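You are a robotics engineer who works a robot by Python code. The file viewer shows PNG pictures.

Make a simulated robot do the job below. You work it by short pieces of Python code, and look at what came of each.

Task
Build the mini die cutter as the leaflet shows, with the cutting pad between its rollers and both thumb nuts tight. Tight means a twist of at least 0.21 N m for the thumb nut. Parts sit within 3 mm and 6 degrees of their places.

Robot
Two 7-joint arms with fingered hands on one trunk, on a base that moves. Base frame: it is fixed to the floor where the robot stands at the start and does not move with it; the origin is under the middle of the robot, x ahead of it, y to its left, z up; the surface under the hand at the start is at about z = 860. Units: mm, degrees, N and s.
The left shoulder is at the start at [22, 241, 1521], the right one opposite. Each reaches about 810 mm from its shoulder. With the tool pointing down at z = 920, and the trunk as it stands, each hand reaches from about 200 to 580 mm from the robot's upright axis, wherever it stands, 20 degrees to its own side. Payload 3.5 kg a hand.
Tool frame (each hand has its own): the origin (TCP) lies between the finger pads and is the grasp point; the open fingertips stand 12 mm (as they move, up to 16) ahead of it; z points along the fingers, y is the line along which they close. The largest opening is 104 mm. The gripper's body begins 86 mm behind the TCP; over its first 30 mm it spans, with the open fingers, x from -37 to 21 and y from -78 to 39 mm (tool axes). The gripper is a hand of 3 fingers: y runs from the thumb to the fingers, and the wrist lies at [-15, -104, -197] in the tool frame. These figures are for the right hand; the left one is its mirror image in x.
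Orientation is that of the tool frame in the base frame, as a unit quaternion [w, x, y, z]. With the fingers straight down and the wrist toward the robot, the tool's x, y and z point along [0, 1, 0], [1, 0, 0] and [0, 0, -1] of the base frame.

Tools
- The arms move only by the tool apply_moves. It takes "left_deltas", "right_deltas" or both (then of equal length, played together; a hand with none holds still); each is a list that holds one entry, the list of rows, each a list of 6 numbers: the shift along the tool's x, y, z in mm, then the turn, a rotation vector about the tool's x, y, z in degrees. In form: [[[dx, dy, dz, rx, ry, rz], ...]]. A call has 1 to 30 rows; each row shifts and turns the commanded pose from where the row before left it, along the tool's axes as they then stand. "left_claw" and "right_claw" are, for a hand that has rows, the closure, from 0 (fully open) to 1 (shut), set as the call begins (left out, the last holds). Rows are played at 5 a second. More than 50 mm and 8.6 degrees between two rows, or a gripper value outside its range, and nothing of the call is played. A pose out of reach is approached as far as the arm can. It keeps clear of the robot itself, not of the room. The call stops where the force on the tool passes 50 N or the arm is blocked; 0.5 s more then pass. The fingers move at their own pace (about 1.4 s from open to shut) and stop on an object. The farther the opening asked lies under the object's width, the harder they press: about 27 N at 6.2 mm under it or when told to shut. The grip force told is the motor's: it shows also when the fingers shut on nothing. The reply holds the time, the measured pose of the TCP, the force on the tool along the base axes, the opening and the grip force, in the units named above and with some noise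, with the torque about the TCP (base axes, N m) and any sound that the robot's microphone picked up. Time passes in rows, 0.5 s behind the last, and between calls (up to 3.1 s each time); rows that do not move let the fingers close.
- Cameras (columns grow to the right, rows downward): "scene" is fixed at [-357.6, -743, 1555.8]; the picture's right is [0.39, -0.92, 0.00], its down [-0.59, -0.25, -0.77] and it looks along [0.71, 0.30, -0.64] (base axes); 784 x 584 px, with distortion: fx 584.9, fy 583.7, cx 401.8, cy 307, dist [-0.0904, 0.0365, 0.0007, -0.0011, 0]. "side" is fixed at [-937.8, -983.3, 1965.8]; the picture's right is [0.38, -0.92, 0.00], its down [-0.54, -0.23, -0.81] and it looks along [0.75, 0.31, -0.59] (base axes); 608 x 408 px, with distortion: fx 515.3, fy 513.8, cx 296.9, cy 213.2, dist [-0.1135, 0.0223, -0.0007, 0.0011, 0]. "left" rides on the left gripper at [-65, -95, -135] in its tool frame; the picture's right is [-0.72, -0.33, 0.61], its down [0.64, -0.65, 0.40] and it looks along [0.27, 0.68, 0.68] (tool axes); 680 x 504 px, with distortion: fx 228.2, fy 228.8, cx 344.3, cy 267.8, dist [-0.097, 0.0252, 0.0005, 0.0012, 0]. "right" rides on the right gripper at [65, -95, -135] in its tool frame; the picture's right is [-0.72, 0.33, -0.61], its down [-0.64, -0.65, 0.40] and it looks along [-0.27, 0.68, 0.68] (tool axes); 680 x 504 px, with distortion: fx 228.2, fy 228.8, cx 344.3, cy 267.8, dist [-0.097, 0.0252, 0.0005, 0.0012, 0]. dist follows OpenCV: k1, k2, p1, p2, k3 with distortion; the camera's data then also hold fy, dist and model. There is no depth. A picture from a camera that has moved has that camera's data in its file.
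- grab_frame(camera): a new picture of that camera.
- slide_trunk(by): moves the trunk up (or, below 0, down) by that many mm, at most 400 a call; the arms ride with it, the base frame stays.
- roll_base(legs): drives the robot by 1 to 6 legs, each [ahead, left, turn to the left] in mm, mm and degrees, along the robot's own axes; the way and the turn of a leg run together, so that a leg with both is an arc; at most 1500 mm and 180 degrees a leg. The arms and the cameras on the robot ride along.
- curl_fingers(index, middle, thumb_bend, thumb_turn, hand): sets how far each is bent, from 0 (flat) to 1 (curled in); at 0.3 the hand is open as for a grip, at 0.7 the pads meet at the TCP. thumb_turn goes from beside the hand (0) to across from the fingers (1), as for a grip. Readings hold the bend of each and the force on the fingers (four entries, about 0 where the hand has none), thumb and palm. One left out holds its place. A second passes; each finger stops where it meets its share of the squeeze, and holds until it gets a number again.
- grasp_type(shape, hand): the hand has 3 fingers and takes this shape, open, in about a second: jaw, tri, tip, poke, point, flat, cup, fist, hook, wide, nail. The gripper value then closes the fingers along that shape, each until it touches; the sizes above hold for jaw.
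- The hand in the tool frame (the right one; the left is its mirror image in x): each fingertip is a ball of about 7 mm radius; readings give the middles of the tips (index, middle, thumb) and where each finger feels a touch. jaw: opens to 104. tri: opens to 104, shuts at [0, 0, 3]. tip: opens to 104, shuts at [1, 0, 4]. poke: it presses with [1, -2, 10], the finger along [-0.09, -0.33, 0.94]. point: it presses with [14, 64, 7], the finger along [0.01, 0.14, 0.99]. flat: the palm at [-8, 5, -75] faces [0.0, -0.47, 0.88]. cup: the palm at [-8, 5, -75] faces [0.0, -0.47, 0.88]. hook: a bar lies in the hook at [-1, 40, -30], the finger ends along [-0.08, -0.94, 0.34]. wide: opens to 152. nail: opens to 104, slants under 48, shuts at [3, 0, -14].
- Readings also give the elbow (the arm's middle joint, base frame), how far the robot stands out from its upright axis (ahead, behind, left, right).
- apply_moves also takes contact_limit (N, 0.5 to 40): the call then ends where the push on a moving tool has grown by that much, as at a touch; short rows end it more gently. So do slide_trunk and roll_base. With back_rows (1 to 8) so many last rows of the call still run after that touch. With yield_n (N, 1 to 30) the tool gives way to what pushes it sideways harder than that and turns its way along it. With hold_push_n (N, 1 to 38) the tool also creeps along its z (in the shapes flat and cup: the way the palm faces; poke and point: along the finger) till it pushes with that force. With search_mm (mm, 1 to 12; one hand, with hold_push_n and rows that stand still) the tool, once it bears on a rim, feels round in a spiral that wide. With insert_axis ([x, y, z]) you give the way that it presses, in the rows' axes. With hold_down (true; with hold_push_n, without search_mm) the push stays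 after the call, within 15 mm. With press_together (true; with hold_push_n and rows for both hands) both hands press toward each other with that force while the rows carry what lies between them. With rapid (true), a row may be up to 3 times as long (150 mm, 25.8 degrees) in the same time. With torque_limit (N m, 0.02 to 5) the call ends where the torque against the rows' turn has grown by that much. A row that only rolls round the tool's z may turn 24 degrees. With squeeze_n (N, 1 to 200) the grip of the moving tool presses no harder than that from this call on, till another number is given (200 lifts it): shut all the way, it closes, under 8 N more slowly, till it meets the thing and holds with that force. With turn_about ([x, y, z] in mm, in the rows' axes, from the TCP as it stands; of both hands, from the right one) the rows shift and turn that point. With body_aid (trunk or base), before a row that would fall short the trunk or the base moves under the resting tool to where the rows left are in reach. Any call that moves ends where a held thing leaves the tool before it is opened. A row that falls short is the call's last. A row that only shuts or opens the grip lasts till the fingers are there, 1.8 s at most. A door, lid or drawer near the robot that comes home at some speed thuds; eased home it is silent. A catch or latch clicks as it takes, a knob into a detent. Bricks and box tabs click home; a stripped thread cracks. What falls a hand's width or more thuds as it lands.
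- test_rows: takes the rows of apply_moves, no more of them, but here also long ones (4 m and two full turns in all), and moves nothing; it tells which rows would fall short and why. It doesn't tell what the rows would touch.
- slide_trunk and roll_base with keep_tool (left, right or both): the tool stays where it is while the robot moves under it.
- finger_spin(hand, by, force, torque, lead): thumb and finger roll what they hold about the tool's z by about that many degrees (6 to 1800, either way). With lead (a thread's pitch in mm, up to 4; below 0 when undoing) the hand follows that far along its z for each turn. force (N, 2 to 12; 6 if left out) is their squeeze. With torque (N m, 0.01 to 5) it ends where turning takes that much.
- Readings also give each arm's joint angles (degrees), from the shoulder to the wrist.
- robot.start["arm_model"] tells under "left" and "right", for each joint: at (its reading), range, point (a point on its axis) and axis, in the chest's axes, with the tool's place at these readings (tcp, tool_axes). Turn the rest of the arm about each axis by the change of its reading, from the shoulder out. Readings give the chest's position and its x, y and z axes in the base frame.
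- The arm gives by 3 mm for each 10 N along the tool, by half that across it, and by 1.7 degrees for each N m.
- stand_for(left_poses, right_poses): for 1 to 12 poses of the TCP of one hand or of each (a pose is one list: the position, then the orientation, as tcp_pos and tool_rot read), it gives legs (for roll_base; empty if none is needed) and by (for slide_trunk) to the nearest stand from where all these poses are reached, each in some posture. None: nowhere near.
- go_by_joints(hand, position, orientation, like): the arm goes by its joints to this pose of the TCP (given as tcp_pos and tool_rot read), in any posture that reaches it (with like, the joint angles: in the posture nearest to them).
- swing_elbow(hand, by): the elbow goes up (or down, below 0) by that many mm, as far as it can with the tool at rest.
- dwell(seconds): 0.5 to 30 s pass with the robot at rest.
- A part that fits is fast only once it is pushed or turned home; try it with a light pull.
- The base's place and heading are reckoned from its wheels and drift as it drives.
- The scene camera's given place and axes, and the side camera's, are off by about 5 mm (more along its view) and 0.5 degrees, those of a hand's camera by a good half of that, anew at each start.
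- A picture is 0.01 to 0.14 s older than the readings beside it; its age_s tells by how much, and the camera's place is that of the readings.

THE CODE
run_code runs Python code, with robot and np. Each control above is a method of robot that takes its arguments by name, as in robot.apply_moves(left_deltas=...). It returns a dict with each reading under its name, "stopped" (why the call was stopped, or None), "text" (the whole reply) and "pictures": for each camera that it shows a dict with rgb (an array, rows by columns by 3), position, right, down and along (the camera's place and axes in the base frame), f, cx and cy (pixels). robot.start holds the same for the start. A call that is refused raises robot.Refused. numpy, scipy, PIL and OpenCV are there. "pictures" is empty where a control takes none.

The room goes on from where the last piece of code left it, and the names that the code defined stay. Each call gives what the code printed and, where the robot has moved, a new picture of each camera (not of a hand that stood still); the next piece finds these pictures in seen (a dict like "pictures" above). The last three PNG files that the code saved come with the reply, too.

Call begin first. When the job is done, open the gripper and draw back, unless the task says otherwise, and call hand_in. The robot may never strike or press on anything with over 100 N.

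Request:
begin()

```text
The code runs in /workdir/runs/start0.
t: 0.0
left_tcp_pos: [341.2, -61.8, 1229.0]
left_tool_rot: [0.0, 0.707, 0.707, -0.001]
left_ft_force: [-0.9, 0.0, -0.7]
left_ft_torque: [-0.02, -0.03, -0.01]
left_opening: 103.5
left_grasp_force: 0.1
left_shape: jaw
left_bend: [0.3, 0.3, 0.3, 0.97]
left_finger forces: [0.1, 0.0, 0.1, 0.1, 0.0, 0.0]
left_fingertips: [[-6.3, 58.1, 3.0], [11.3, 58.5, 4.0], [-0.2, -58.9, 2.1]]
left_joint angles: [29.1, -7.3, -61.3, 112.3, -11.7, -114.3, 56.2]
left_elbow: [175.8, 177.5, 1264.3]
right_tcp_pos: [375.6, -450.9, 1203.5]
right_tool_rot: [0.001, 0.706, 0.708, 0.0]
right_ft_force: [0.7, 0.4, 0.0]
right_ft_torque: [0.01, 0.01, 0.02]
right_opening: 103.4
right_grasp_force: 0.1
right_shape: jaw
right_bend: [0.3, 0.3, 0.3, 0.97]
right_finger forces: [0.0, 0.1, 0.0, 0.0, 0.0, 0.0]
right_fingertips: [[6.2, 58.0, 2.7], [-11.1, 58.0, 3.7], [0.1, -58.3, 2.8]]
right_joint angles: [-3.3, 99.0, -28.3, 115.6, 50.3, -27.3, 51.5]
right_elbow: [48.4, -538.6, 1554.8]
trunk travel left (down, up): [-615.0, 139.0]
robot x, y, heading: [-2.7, 1.7, 0.2]
stands out: [452.0, 240.0, 299.0, 605.0]
chest position: [1.2, -0.1, 1521.0]
chest axes: [[1.0, 0.0, -0.0043], [0.0, 1.0, 0.0], [0.0043, 0.0, 1.0]]
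at 0 s; pictures: scene, right, left, side
```

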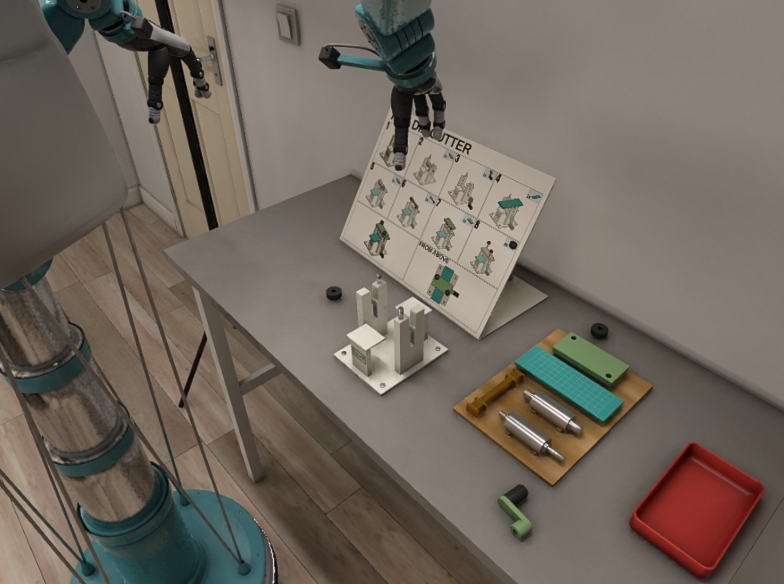

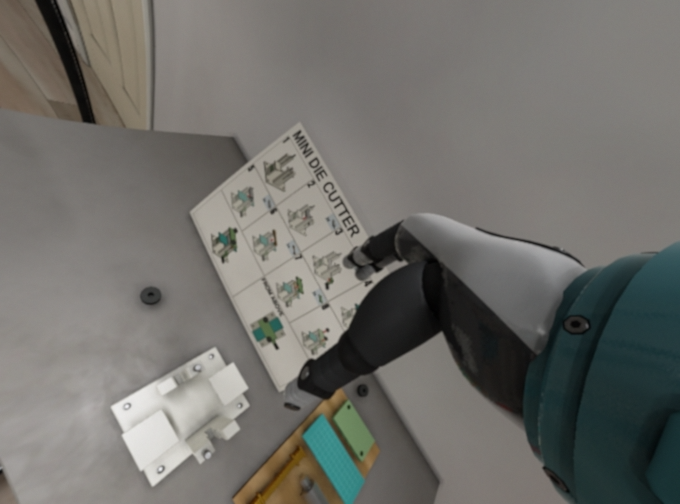

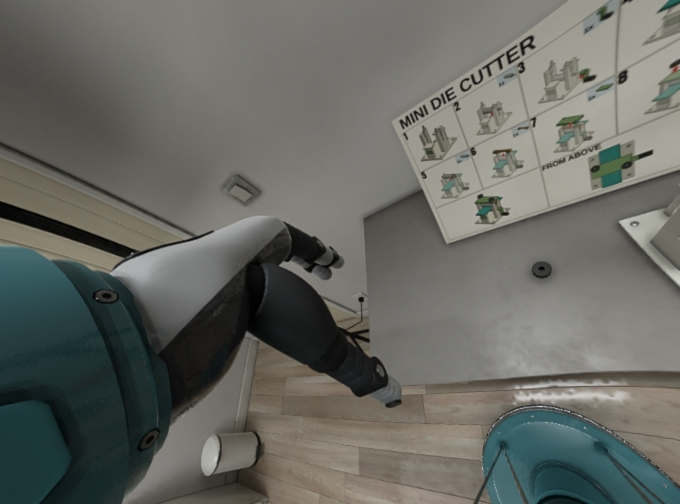

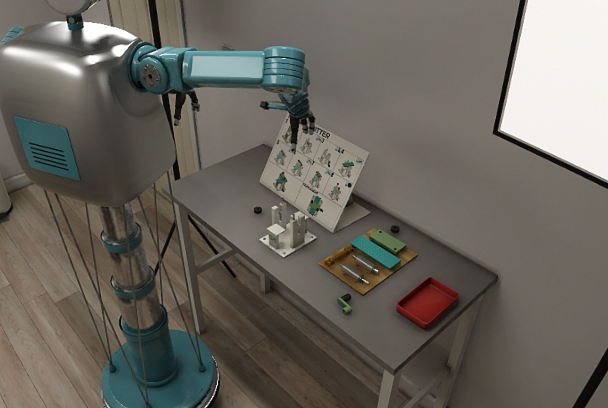

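```python
import numpy as np, cv2, json
from PIL import Image
from scipy.spatial.transform import Rotation as Rot
S=robot.start
print(S.keys())
for k,v in S['pictures'].items():
    print(k,{a:(b if a!='rgb' else b.shape) for a,b in v.items()})
print(S['arm_model'])
def crop(p,box,s,name):
    im=Image.fromarray(p['rgb'] if isinstance(p,dict) else p).crop(box)
    im=im.resize((int(im.width*s),int(im.height*s)),Image.LANCZOS); im.save(name)
crop(S['pictures']['scene'],(320,90,580,350),4,'a.png')
crop(S['pictures']['scene'],(310,250,680,560),3,'b.png')
crop(S['pictures']['left'],(380,0,680,260),4,'c.png')
```

```text
dict_keys(['stopped', 'text', 't', 'left_tcp_pos', 'left_tool_rot', 'left_ft_force', 'left_ft_torque', 'left_opening', 'left_grasp_force', 'left_shape', 'left_bend', 'left_finger forces', 'left_fingertips', 'left_joint angles', 'left_elbow', 'right_tcp_pos', 'right_tool_rot', 'right_ft_force', 'right_ft_torque', 'right_opening', 'right_grasp_force', 'right_shape', 'right_bend', 'right_finger forces', 'right_fingertips', 'right_joint angles', 'right_elbow', 'trunk travel left (down, up)', 'robot x, y, heading', 'stands out', 'chest position', 'chest axes', 'pictures', 'arm_model'])
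scene {'position': array([-357.6, -743. , 1555.8]), 'right': array([ 0.3916, -0.9201,  0.    ]), 'down': array([-0.5859, -0.2493, -0.7711]), 'along': array([ 0.7095,  0.302 , -0.6367]), 'f': 584.9, 'cx': 401.8, 'cy': 307.0, 'fy': 583.7, 'dist': array([-0.0904,  0.0365,  0.0007, -0.0011,  0.    ]), 'model': 'radial', 'age_s': 0.095, 'rgb': (584, 784, 3)}
right {'position': array([ 281.3, -387.4, 1337.7]), 'right': array([ 0.3277, -0.7196,  0.6122]), 'down': array([-0.6514, -0.6414, -0.4053]), 'along': array([ 0.6843, -0.2659, -0.679 ]), 'f': 228.2, 'cx': 344.3, 'cy': 267.8, 'fy': 228.8, 'dist': array([-0.097 ,  0.0252,  0.0005,  0.0012,  0.    ]), 'model': 'radial', 'age_s': 0.028, 'rgb': (504, 680, 3)}
left {'position': array([ 245.8, -126.2, 1364.2]), 'right': array([-0.3246, -0.7196, -0.6139]), 'down': array([-0.6537,  0.6397, -0.4043]), 'along': array([ 0.6836,  0.2701, -0.678 ]), 'f': 228.2, 'cx': 344.3, 'cy': 267.8, 'fy': 228.8, 'dist': array([-0.097 ,  0.0252,  0.0005,  0.0012,  0.    ]), 'model': 'radial', 'age_s': 0.026, 'rgb': (504, 680, 3)}
side {'position': array([-937.8, -983.3, 1965.8]), 'right': array([ 0.3848, -0.923 ,  0.    ]), 'down': array([-0.5435, -0.2266, -0.8083]), 'along': array([ 0.746 ,  0.311 , -0.5888]), 'f': 515.3, 'cx': 296.9, 'cy': 213.2, 'fy': 513.8, 'dist': array([-0.1135,  0.0223, -0.0007,  0.0011,  0.    ]), 'model': 'radial', 'age_s': 0.093, 'rgb': (408, 608, 3)}
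{'left': {'at': [29.08, -7.28, -61.33, 112.35, -11.7, -114.34, 56.17], 'range': [[-66.0, 170.0], [-23.0, 147.0], [-147.0, 147.0], [2.0, 144.0], [-164.0, 164.0], [-115.0, 115.0], [-172.0, 172.0]], 'point': [[20.0, 173.5, 0.0], [20.0, 240.5, 0.0], [63.6, 229.1, -78.4], [175.9, 177.3, -252.0], [206.5, 97.0, -214.8], [235.7, -46.3, -94.6], [269.0, -46.3, -138.4]], 'axis': [[0.0, -1.0, 0.0], [0.8739, 0.0, 0.486], [-0.4821, 0.1267, 0.8669], [-0.7964, -0.4758, -0.3734], [-0.1544, 0.7568, -0.6351], [-0.6612, -0.5568, -0.5027], [-0.6052, 0.0, 0.7961]], 'slides': [False, False, False, False, False, False, False], 'tcp': [341.0, -61.4, -291.4], 'tool_axes': [[0.0, 1.0, 0.0], [1.0, 0.0, 0.0042], [0.0042, 0.0, -1.0]]}, 'right': {'at': [-3.26, 98.96, -28.31, 115.64, 50.26, -27.32, 51.51], 'range': [[-66.0, 170.0], [-23.0, 147.0], [-147.0, 147.0], [2.0, 144.0], [-164.0, 164.0], [-115.0, 115.0], [-172.0, 172.0]], 'point': [[20.0, -173.5, 0.0], [20.0, -240.5, 0.0], [20.8, -329.9, 14.1], [47.2, -540.6, 32.0], [126.1, -534.9, -18.0], [270.8, -466.6, -119.1], [304.1, -466.6, -162.9]], 'axis': [[0.0, -1.0, 0.0], [-0.9984, 0.0, 0.0569], [0.0089, -0.9878, 0.1555], [0.523, 0.1372, 0.8412], [0.7645, 0.3608, -0.5341], [0.6241, -0.6217, 0.4734], [0.6052, 0.0014, -0.7961]], 'slides': [False, False, False, False, False, False, False], 'tcp': [376.1, -451.3, -315.9], 'tool_axes': [[-0.0016, 1.0, 0.0005], [1.0, 0.0016, 0.0043], [0.0043, 0.0005, -1.0]]}}
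at 0 s; pictures: a.png, b.png, c.png
```

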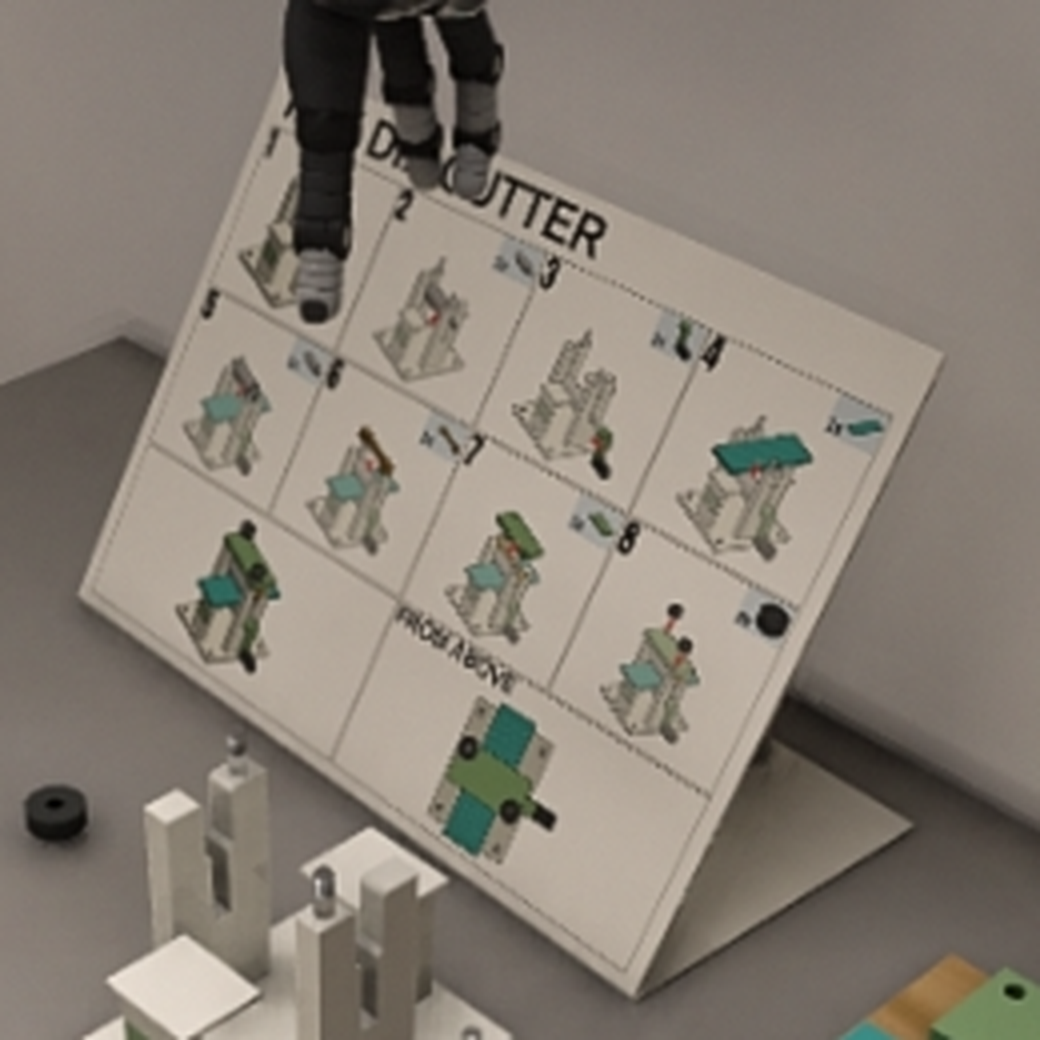

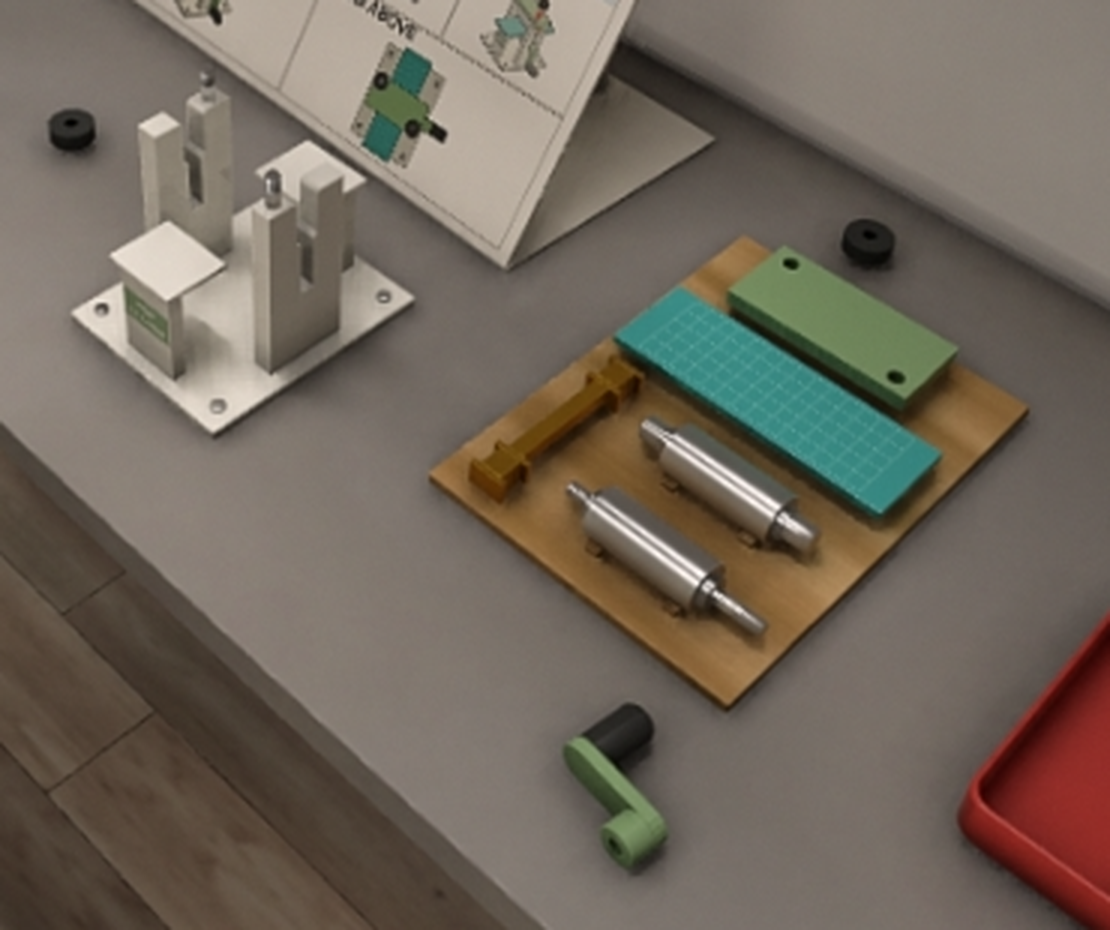

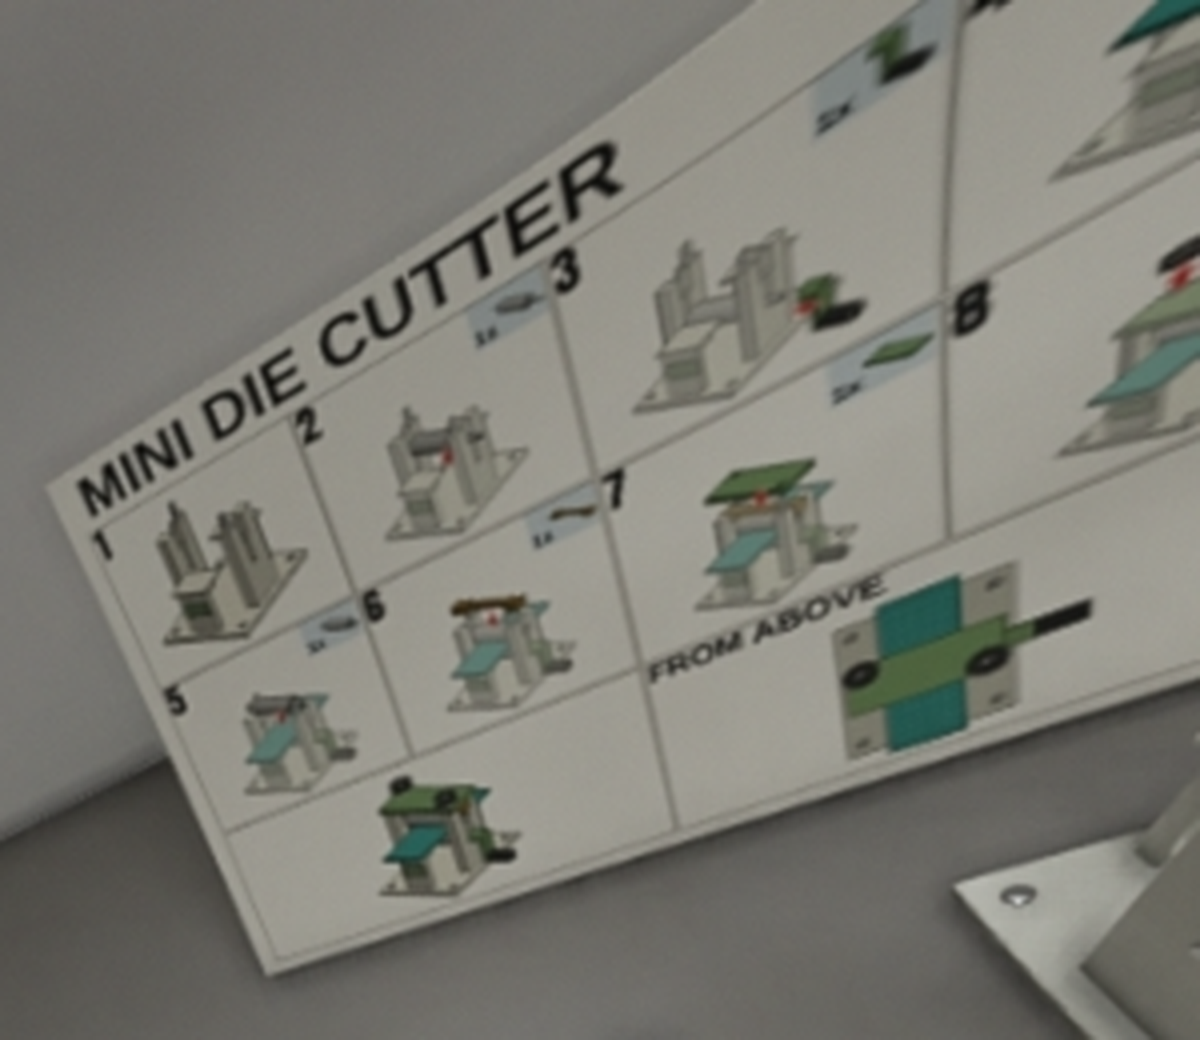

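```python
def Kof(p): return np.array([[p['f'],0,p['cx']],[0,p['fy'],p['cy']],[0,0,1.]])
def Rof(p): return np.array([p['right'],p['down'],p['along']])  # world->cam
def ray(p,uv):
    x=cv2.undistortPointsIter(np.array([[uv]],float),Kof(p),np.array(p['dist']),None,None,(3,100,1e-9))[0,0]
    d=Rof(p).T@np.array([x[0],x[1],1.]); return np.array(p['position'],float),d/np.linalg.norm(d)
def onz(p,uv,z):
    o,d=ray(p,uv); return o+d*(z-o[2])/d[2]
def onplane(p,uv,pt,n):
    o,d=ray(p,uv); n=np.array(n,float); return o+d*((np.array(pt)-o)@n)/(d@n)
def proj(p,X):
    X=np.atleast_2d(np.array(X,float)); c=(X-p['position'])@Rof(p).T
    uv,_=cv2.projectPoints(c,np.zeros(3),np.zeros(3),Kof(p),np.array(p['dist'])); return uv[:,0]
def tri(obs):
    A=np.zeros((3,3));b=np.zeros(3)
    rs=[ray(p,uv) for p,uv in obs]
    for o,d in rs:
        M=np.eye(3)-np.outer(d,d);A+=M;b+=M@o
    X=np.linalg.solve(A,b)
    return X,[round(float(np.linalg.norm(np.cross(X-o,d))),1) for o,d in rs]
np.set_printoptions(precision=1,suppress=True,linewidth=160)
P0=S['pictures']; sc=P0['scene']
for n,uv in dict(nutL=(334,295),nutR=(599,333),baseL=(334,354),baseF=(381,394),baseR=(448,350),boardL=(453,409),boardF=(553,485),boardR=(653,386),boardB=(558,329),crank=(515,515),leafL=(340,240),leafR=(479,339),tabL=(163,252),tabB=(352,176),tabF=(500,575),tray=(630,522)).items():
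    print(n,onz(sc,uv,860))
print(tri([(sc,(334,291)),(P0['right'],(151,295)),(P0['left'],(541,269))]))
print(tri([(sc,(340,240)),(P0['right'],(190,212)),(P0['left'],(447,243))]))
print('leaf TL',tri([(P0['right'],(300,122)),(P0['left'],(392,121))]))
print('leaf TR',tri([(sc,(556,178)),(P0['side'],(369,153))]))
```

```text
nutL [ 400.2 -279.1  860. ]
nutR [ 488.8 -766.8  860. ]
baseL [ 256.5 -356.   860. ]
baseF [ 205.2 -467.6  860. ]
baseR [ 341.9 -531.5  860. ]
boardL [ 220.4 -583.   860. ]
boardF [ 144.2 -756.1  860. ]
boardR [ 391.9 -869.5  860. ]
boardB [ 470.6 -696.   860. ]
crank [  79.3 -719.4  860. ]
leafL [ 576.2 -199.5  860. ]
leafR [ 389.5 -572.3  860. ]
tabL [388.4 130.7 860. ]
tabB [857.8 -85.9 860. ]
tabF [  -7.3 -723.9  860. ]
tray [ 126.3 -863.3  860. ]
(array([ 394.7, -279.3,  873.5]), [3.4, 4.3, 2.0])
(array([ 575.8, -196.9,  861.3]), [2.9, 4.5, 3.2])
leaf TL (array([ 704.5, -264. , 1125.5]), [2.4, 2.4])
leaf TR (array([ 502.4, -638.5, 1137.9]), [4.8, 4.8])
at 0 s; pictures: none, as the robot has not moved
```

```python
def q2R(q): return Rot.from_quat([q[1],q[2],q[3],q[0]]).as_matrix()
def R2q(R):
    q=Rot.from_matrix(R).as_quat(); return [float(q[3]),float(q[0]),float(q[1]),float(q[2])]
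def Rz(a): return Rot.from_euler('z',a,degrees=True).as_matrix()
def Rax(ax,a):
    ax=np.array(ax,float); return Rot.from_rotvec(ax/np.linalg.norm(ax)*np.radians(a)).as_matrix()
RD=np.array([[0,1,0],[1,0,0],[0,0,-1.]]).T
def down(h): return Rz(h)@RD   # tool y along heading h
last=dict(S)
def upd(r):
    global last
    for k,v in r.items():
        if k!='pictures': last[k]=v
    return r
def pose(h): return np.array(last[h+'_tcp_pos'],float),q2R(last[h+'_tool_rot'])
def rows_between(p0,R0,p1,R1,step=40,astep=8,n=None):
    rv=Rot.from_matrix(R0.T@R1).as_rotvec()
    if n is None: n=max(1,int(np.ceil(np.linalg.norm(p1-p0)/step)),int(np.ceil(np.degrees(np.linalg.norm(rv))/astep)))
    out=[];R=R0.copy();dR=Rot.from_rotvec(rv/n).as_matrix()
    for i in range(n):
        out.append([float(x) for x in list(R.T@((p1-p0)/n))+list(np.degrees(rv/n))]);R=R@dR
    return out
def brief(r,h):
    print(h,'t',r['t'],'stop:',r['stopped'],'pos',r[h+'_tcp_pos'],'F',r[h+'_ft_force'],'T',r[h+'_ft_torque'],'open',r[h+'_opening'],'grip',r[h+'_grasp_force'])
    for l in r['text'].split('\n'):
        k=l.split(':')[0]
        if k not in S and l.strip(): print('   >>',l)
def test(h,p1,R1,p0=None,R0=None):
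    if p0 is None: p0,R0=pose(h)
    rows=rows_between(p0,R0,np.array(p1,float),R1)
    if len(rows)>30: rows=rows_between(p0,R0,np.array(p1,float),R1,n=30)
    r=robot.test_rows(**{h+'_deltas':[rows]}); return r['text']
def goto(h,p1=None,R1=None,step=40,astep=8,claw=None,still=0,quiet=False,**kw):
    p0,R0=pose(h)
    p1=p0 if p1 is None else np.array(p1,float); R1=R0 if R1 is None else R1
    rows=rows_between(p0,R0,p1,R1,step,astep)+[[0.]*6]*still
    while rows:
        a={h+'_deltas':[rows[:30]]}; rows=rows[30:]
        if claw is not None: a[h+'_claw']=claw
        r=upd(robot.apply_moves(**a,**kw))
        if r['stopped']: break
    if not quiet:
        brief(r,h); p,R=pose(h); print('   err',p-p1,'ang',np.degrees(Rot.from_matrix(R@R1.T).as_rotvec()))
    return r
H=-25.0
U=Rz(H)@np.array([1,0,0.]);V=Rz(H)@np.array([0,1,0.]);Z=np.array([0,0,1.])
def W(u,v,z): return U*u+V*v+Z*z
def T(p): p=np.array(p,float); return np.array([p@U,p@V,p@Z])
for n,p in dict(nutL=(395,-279,870),nutR=(489,-767,870),frame=(274,-444,860),board=(307,-726,860),crank=(79,-719,860),edge1=(388,131,860),edge2=(-7,-724,860),lfL=(576,-197,860),lfR=(389,-572,860),lfTL=(704,-264,1125),lfTR=(502,-638,1138)).items(): print(n,T(p))
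r=robot.stand_for(right_poses=[list(W(435,-288,1000))+R2q(down(H)),list(W(584,-530,890))+R2q(down(H)),list(W(374,-620,880))+R2q(down(H)),list(W(766,-491,880))+R2q(down(H))])
print(r)
```

```text
nutL [475.9 -85.9 870. ]
nutR [ 767.3 -488.5  870. ]
frame [ 436.  -286.6  860. ]
board [ 585.1 -528.2  860. ]
crank [ 375.5 -618.2  860. ]
edge1 [296.3 282.7 860. ]
edge2 [ 299.6 -659.1  860. ]
lfL [605.3  64.9 860. ]
lfR [ 594.3 -354.   860. ]
lfTL [ 749.6   58.3 1125. ]
lfTR [ 724.6 -366.1 1138. ]
{'stopped': None, 'text': 'legs: [[-75.0, -150.0, 0.0]]\nby: -600.0', 'legs': [[-75.0, -150.0, 0.0]], 'by': -600.0, 'pictures': {}}
at 0 s; pictures: scene, side
```

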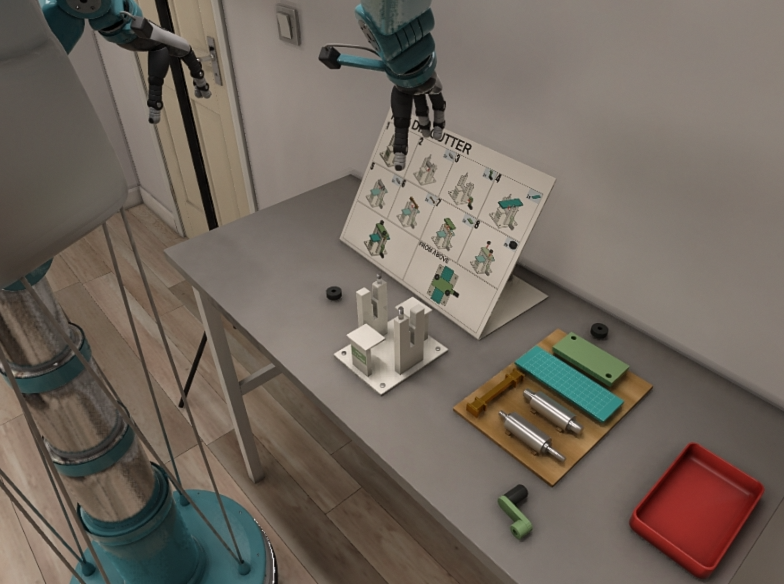

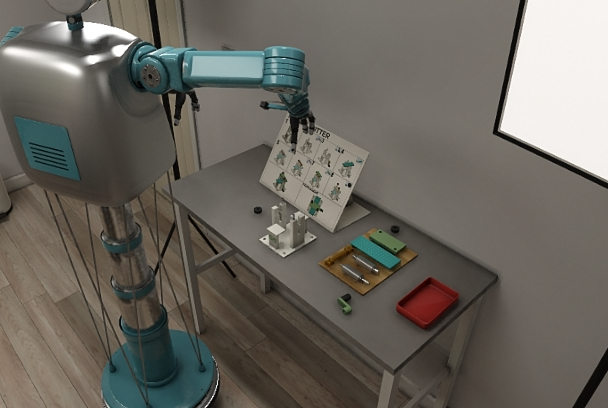

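```python
r=upd(robot.roll_base(legs=[[0,0,-25.2],[0,-230,0]]))
print(r['text'])
```

```text
t: 2.9
left_tcp_pos: [181.8, -414.2, 1227.6]
left_tool_rot: [0.0, 0.843, 0.538, 0.002]
left_ft_force: [0.3, 0.0, -0.2]
left_ft_torque: [0.01, 0.0, 0.03]
left_opening: 103.5
left_grasp_force: 0.2
left_shape: jaw
left_bend: [0.3, 0.3, 0.3, 0.97]
left_finger forces: [0.1, 0.1, 0.1, 0.0, 0.1, 0.1]
left_fingertips: [[-6.3, 58.1, 3.0], [11.3, 58.5, 4.0], [-0.2, -58.9, 2.1]]
left_joint angles: [29.1, -7.3, -61.4, 112.3, -11.7, -114.4, 56.2]
left_elbow: [137.1, -127.4, 1269.0]
right_tcp_pos: [49.4, -781.2, 1203.4]
right_tool_rot: [0.0, 0.843, 0.538, 0.002]
right_ft_force: [-0.2, -0.1, 0.4]
right_ft_torque: [0.01, -0.02, 0.02]
right_opening: 103.4
right_grasp_force: 0.2
right_shape: jaw
right_bend: [0.3, 0.3, 0.3, 0.97]
right_finger forces: [0.1, 0.0, 0.0, 0.0, 0.1, 0.0]
right_fingertips: [[6.2, 58.0, 2.7], [-11.1, 58.0, 3.7], [0.1, -58.3, 2.8]]
right_joint angles: [-3.3, 99.0, -28.3, 115.6, 50.4, -27.2, 51.4]
right_elbow: [-288.1, -721.8, 1553.3]
trunk travel left (down, up): [-615.0, 139.0]
robot x, y, heading: [-100.7, -210.3, -25.0]
stands out: [452.0, 240.0, 296.0, 609.0]
chest position: [-99.5, -215.6, 1520.8]
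chest axes: [[0.9058, -0.4236, -0.0043], [0.4237, 0.9058, 0.0027], [0.0027, -0.0043, 1.0]]
at 3 s; pictures: scene, right, left, side
```

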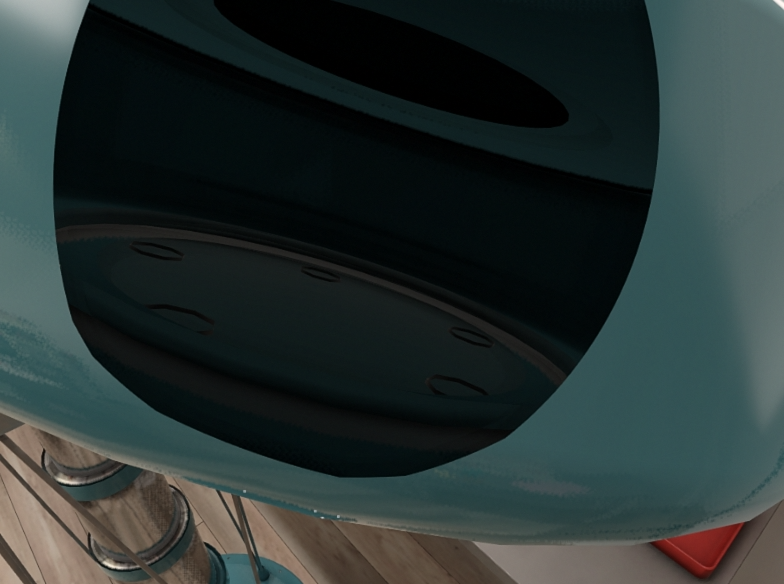

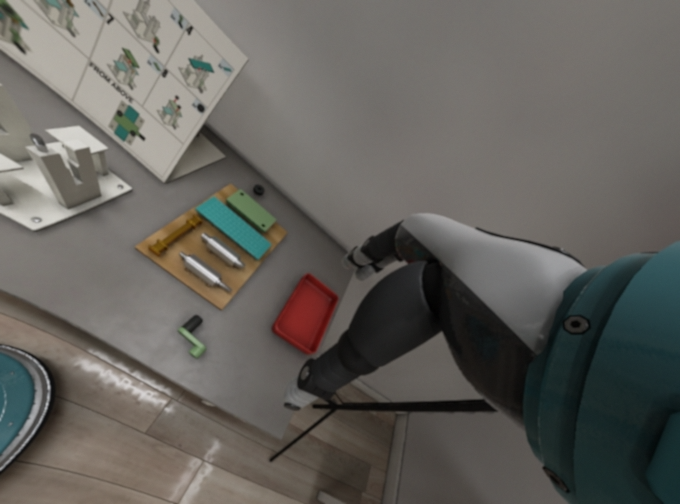

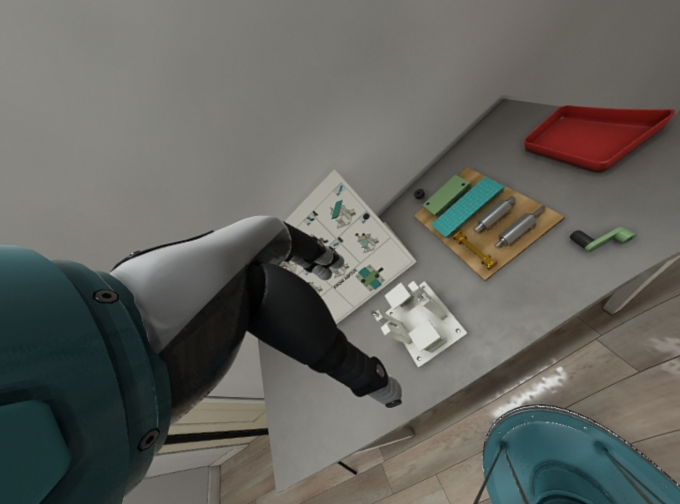

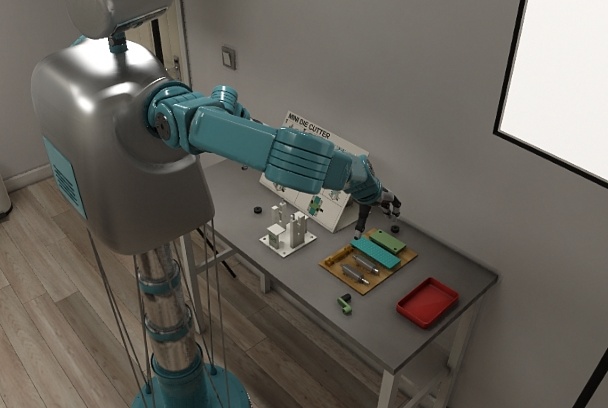

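```python
AM=S['arm_model']
def fk(h,q,st=None,allp=False):
    st=st or last
    m=AM[h]; Rr=np.eye(3); t=np.zeros(3); pts=[]
    for i in range(7):
        a=np.array(m['axis'][i]);a/=np.linalg.norm(a);p=np.array(m['point'][i])
        pts.append(Rr@p+t)
        Ri=Rot.from_rotvec(a*np.radians(q[i]-m['at'][i])).as_matrix()
        t=t+Rr@(p-Ri@p); Rr=Rr@Ri
    C=np.array(st['chest axes']).T; c=np.array(st['chest position'])
    P=C@(Rr@np.array(m['tcp'])+t)+c; R=C@Rr@np.array(m['tool_axes']).T
    if allp: return P,R,[C@x+c for x in pts]
    return P,R
for h in ('left','right'):
    P,R=fk(h,last[h+'_joint angles']); print(P,pose(h)[0])
r=goto('left',W(400,20,1228),down(H))
r=upd(robot.slide_trunk(by=-130)); print(r['text'])
print(test('left',W(570,20,1020),down(H+40)))
print(test('right',W(570,-330,1100),down(H-40)))
```

```text
[ 182.3 -414.3 1227.5] [ 181.8 -414.2 1227.6]
[  49.1 -782.3 1202.1] [  49.4 -781.2 1203.4]
left t 5.1 stop: None pos [372.4, -148.0, 1228.5] F [0.1, -0.3, 0.9] T [0.03, 0.03, -0.01] open 103.5 grip 0.0
   >> left joints allow a turn about the tool's z of: [230.0, -30.0]
   err [1.4 2.9 0.5] ang [-0.2  0.1 -0.2]
t: 7.3
left_tcp_pos: [372.7, -148.4, 1099.1]
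left_tool_rot: [0.0, 0.844, 0.536, -0.001]
left_ft_force: [-0.3, 0.1, -0.2]
left_ft_torque: [0.0, 0.01, 0.01]
left_opening: 103.5
left_grasp_force: 0.0
left_shape: jaw
left_bend: [0.3, 0.3, 0.3, 0.97]
left_finger forces: [0.0, 0.0, 0.1, 0.0, 0.0, 0.0]
left_fingertips: [[-6.3, 58.1, 3.0], [11.3, 58.5, 4.0], [-0.2, -58.9, 2.1]]
left_joint angles: [13.8, 41.4, -17.3, 132.8, 26.7, -92.2, 37.8]
left_elbow: [180.8, 140.4, 1170.4]
right_tcp_pos: [49.5, -779.0, 1073.7]
right_tool_rot: [0.0, 0.843, 0.537, -0.001]
right_ft_force: [0.8, 0.5, 0.2]
right_ft_torque: [0.02, -0.03, -0.02]
right_opening: 103.4
right_grasp_force: 0.0
right_shape: jaw
right_bend: [0.3, 0.3, 0.3, 0.97]
right_finger forces: [0.0, 0.0, 0.0, 0.0, 0.0, 0.0]
right_fingertips: [[6.2, 58.0, 2.7], [-11.1, 58.0, 3.7], [0.1, -58.3, 2.8]]
right_joint angles: [7.9, 99.1, -38.2, 117.2, 49.4, -27.5, 51.6]
right_elbow: [-283.7, -724.7, 1421.9]
trunk travel left (down, up): [-485.0, 269.0]
robot x, y, heading: [-100.6, -210.1, -25.0]
stands out: [478.0, 240.0, 508.0, 606.0]
chest position: [-91.9, -215.7, 1390.9]
chest axes: [[0.9055, -0.4235, -0.0267], [0.4237, 0.9058, 0.0], [0.0242, -0.0113, 0.9996]]
every row is in reach
left fingertips at the last pose, as now bent (base frame): [[583.0, -214.0, 1015.0], [579.0, -197.0, 1014.0], [468.0, -238.0, 1016.0]]
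every row is in reach
right fingertips at the last pose, as now bent (base frame): [[407.0, -590.0, 1098.0], [392.0, -598.0, 1097.0], [352.0, -487.0, 1099.0]]
at 7 s; pictures: scene, right, left, side
```

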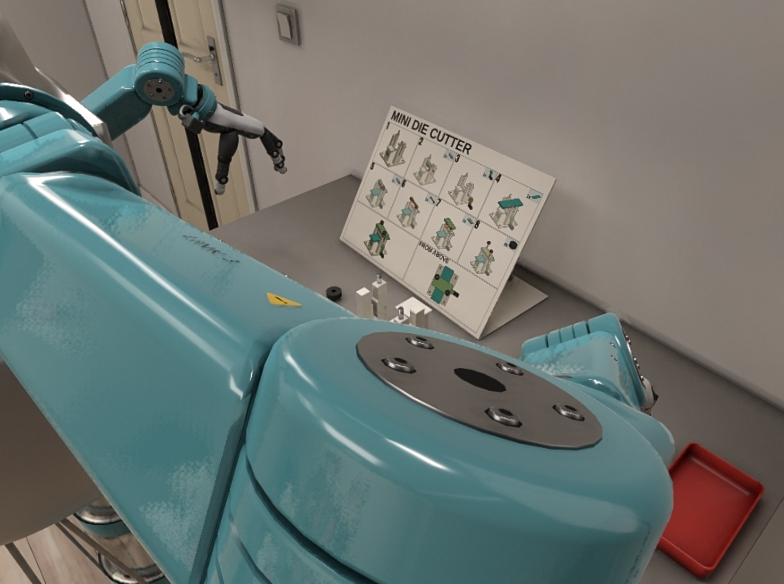

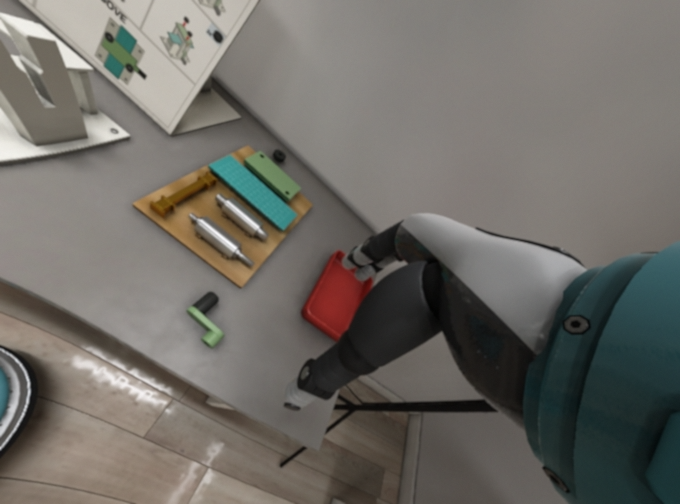

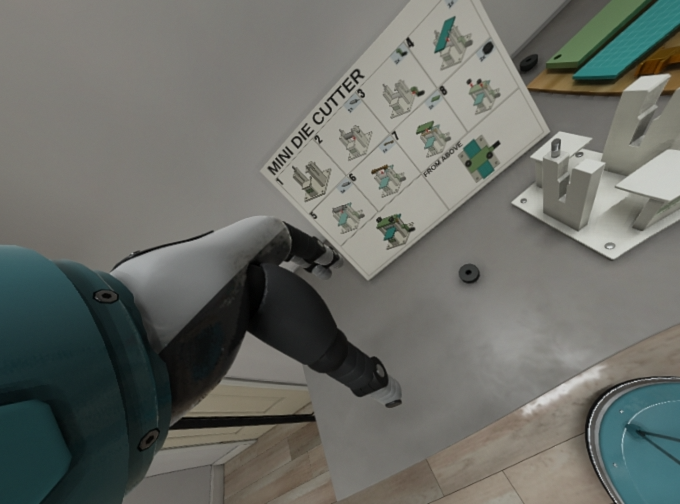

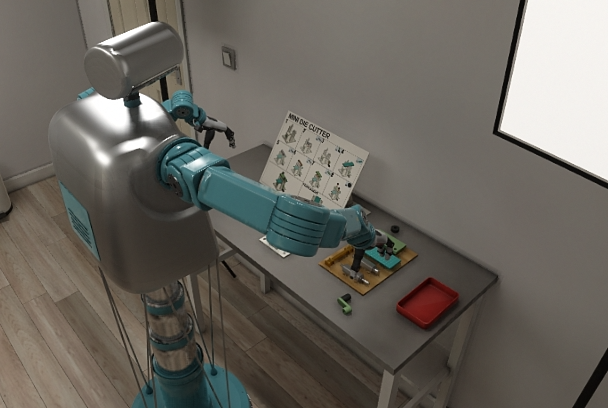

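```python
def rect(p,o,ex,ey,w,h,s):
    xs,ys=np.meshgrid(np.arange(int(w*s))/s,np.arange(int(h*s))/s)
    X=np.array(o)[None]+xs.reshape(-1,1)*np.array(ex)+ys.reshape(-1,1)*np.array(ey)
    c=(X-p['position'])@Rof(p).T
    x=c[:,0]/c[:,2];y=c[:,1]/c[:,2];r2=x*x+y*y;k1,k2,p1,p2,k3=p['dist']
    f=1+k1*r2+k2*r2*r2
    u=p['f']*(x*f+2*p1*x*y+p2*(r2+2*x*x))+p['cx'];v=p['fy']*(y*f+p1*(r2+2*y*y)+2*p2*x*y)+p['cy']
    u[c[:,2]<=0]=-1
    return cv2.remap(p['rgb'],u.reshape(xs.shape).astype('f4'),v.reshape(xs.shape).astype('f4'),cv2.INTER_CUBIC)
LTL=W(747,62,1130);Lex=-V;Ley=W(602,62,860)-LTL;Ley/=np.linalg.norm(Ley)
r=goto('left',W(575,20,1020),down(H+40))
pl=robot.grab_frame(camera='left')['pictures']['left']
Image.fromarray(rect(pl,LTL-10*Lex-10*Ley,Lex,Ley,440,330,3.2)).save('a.png')
```

```text
left t 9.0 stop: None pos [529.8, -224.9, 1018.6] F [0.3, -0.3, -0.6] T [0.02, 0.02, 0.0] open 103.5 grip 0.0
   >> left joints allow a turn about the tool's z of: [110.0, -50.0]
   err [ 0.2 -0.  -1.4] ang [0.  0.  0.1]
at 9 s; pictures: scene, left, side, a.png
```

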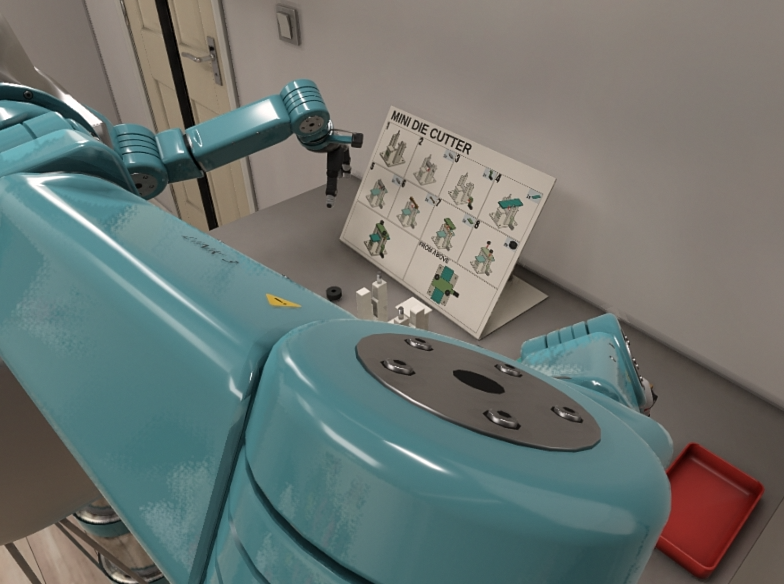

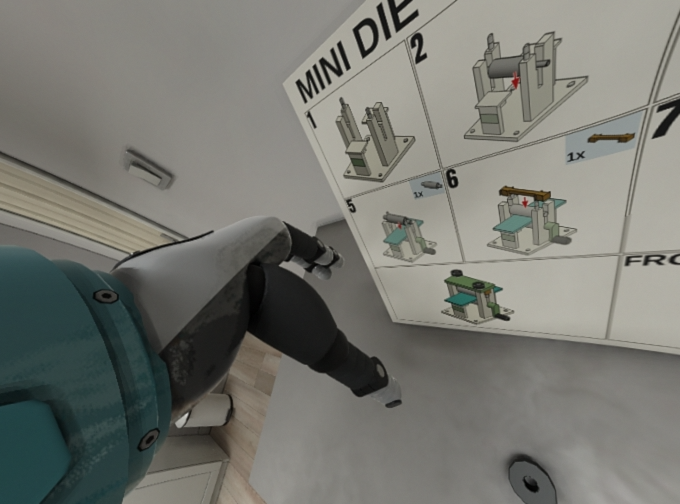

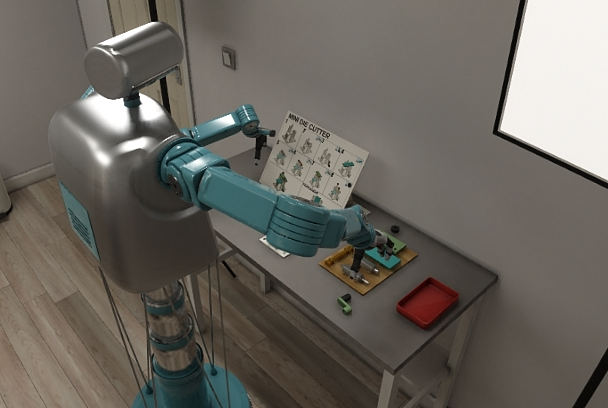

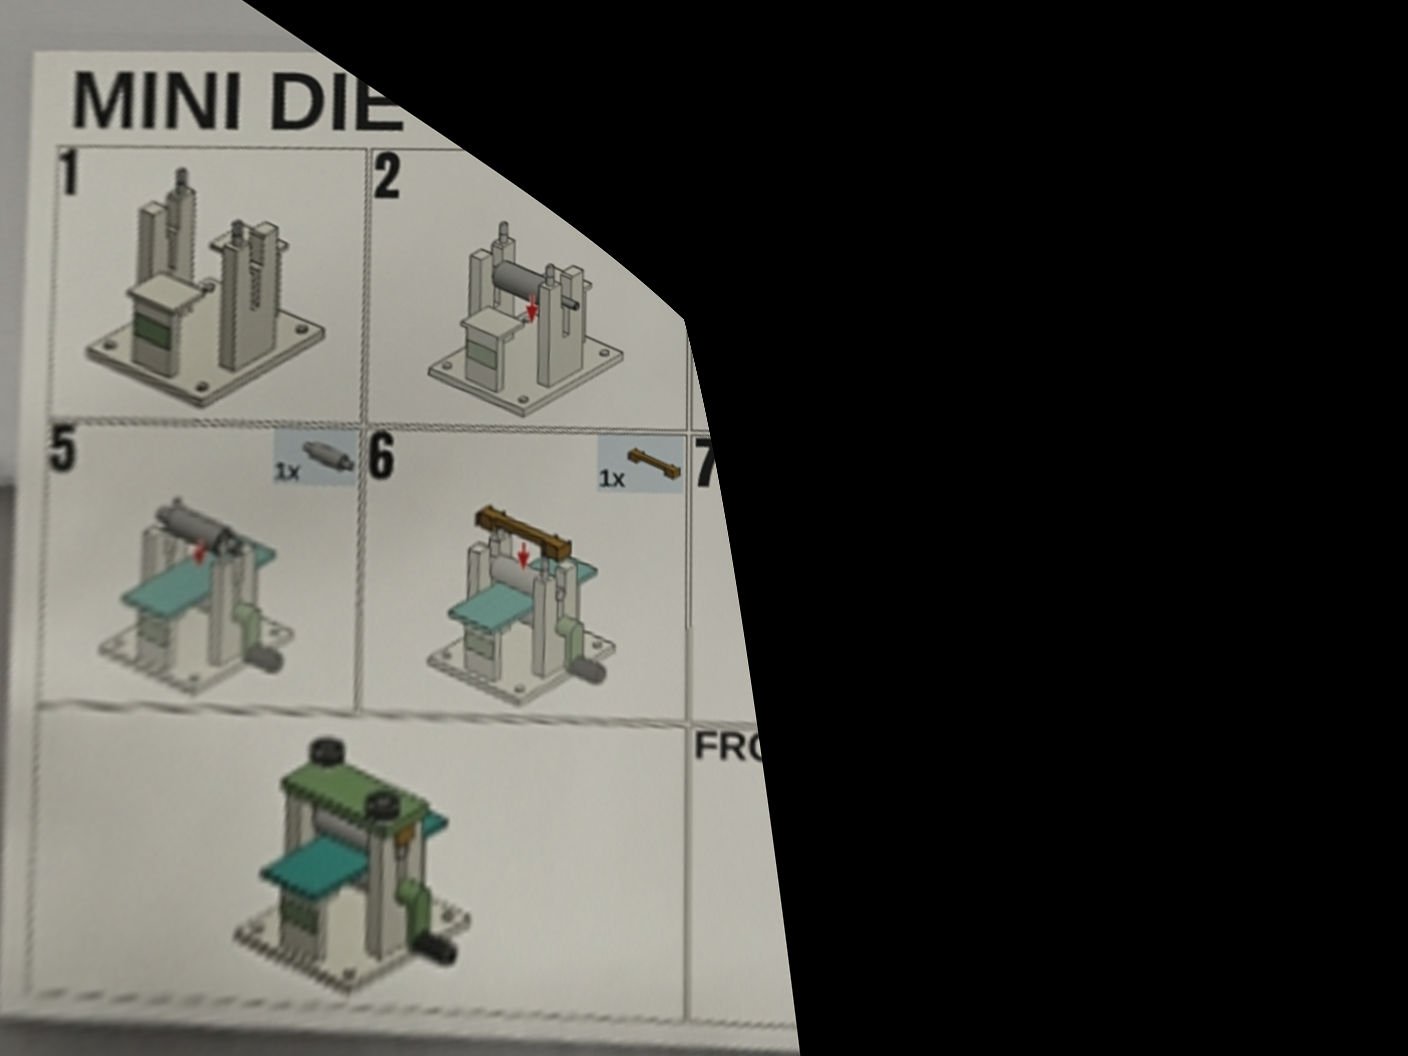

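```python
r=goto('left',W(585,-190,1040),down(H+40))
pl2=robot.grab_frame(camera='left')['pictures']['left']
Image.fromarray(rect(pl2,LTL+190*Lex+20*Ley,Lex,Ley,240,300,4.5)).save('a.png')
print(last['left_joint angles'])
```

```text
left t 10.8 stop: None pos [448.2, -419.2, 1040.0] F [-0.2, 0.5, -0.5] T [0.02, -0.03, -0.01] open 103.5 grip 0.0
   >> left joints allow a turn about the tool's z of: [120.0, -10.0]
   err [-1.7  0.2  0. ] ang [ 0.1 -0.1  0.2]
[56.4, -10.4, -48.7, 48.6, -3.6, -89.9, 81.1]
at 11 s; pictures: scene, left, side, a.png
```

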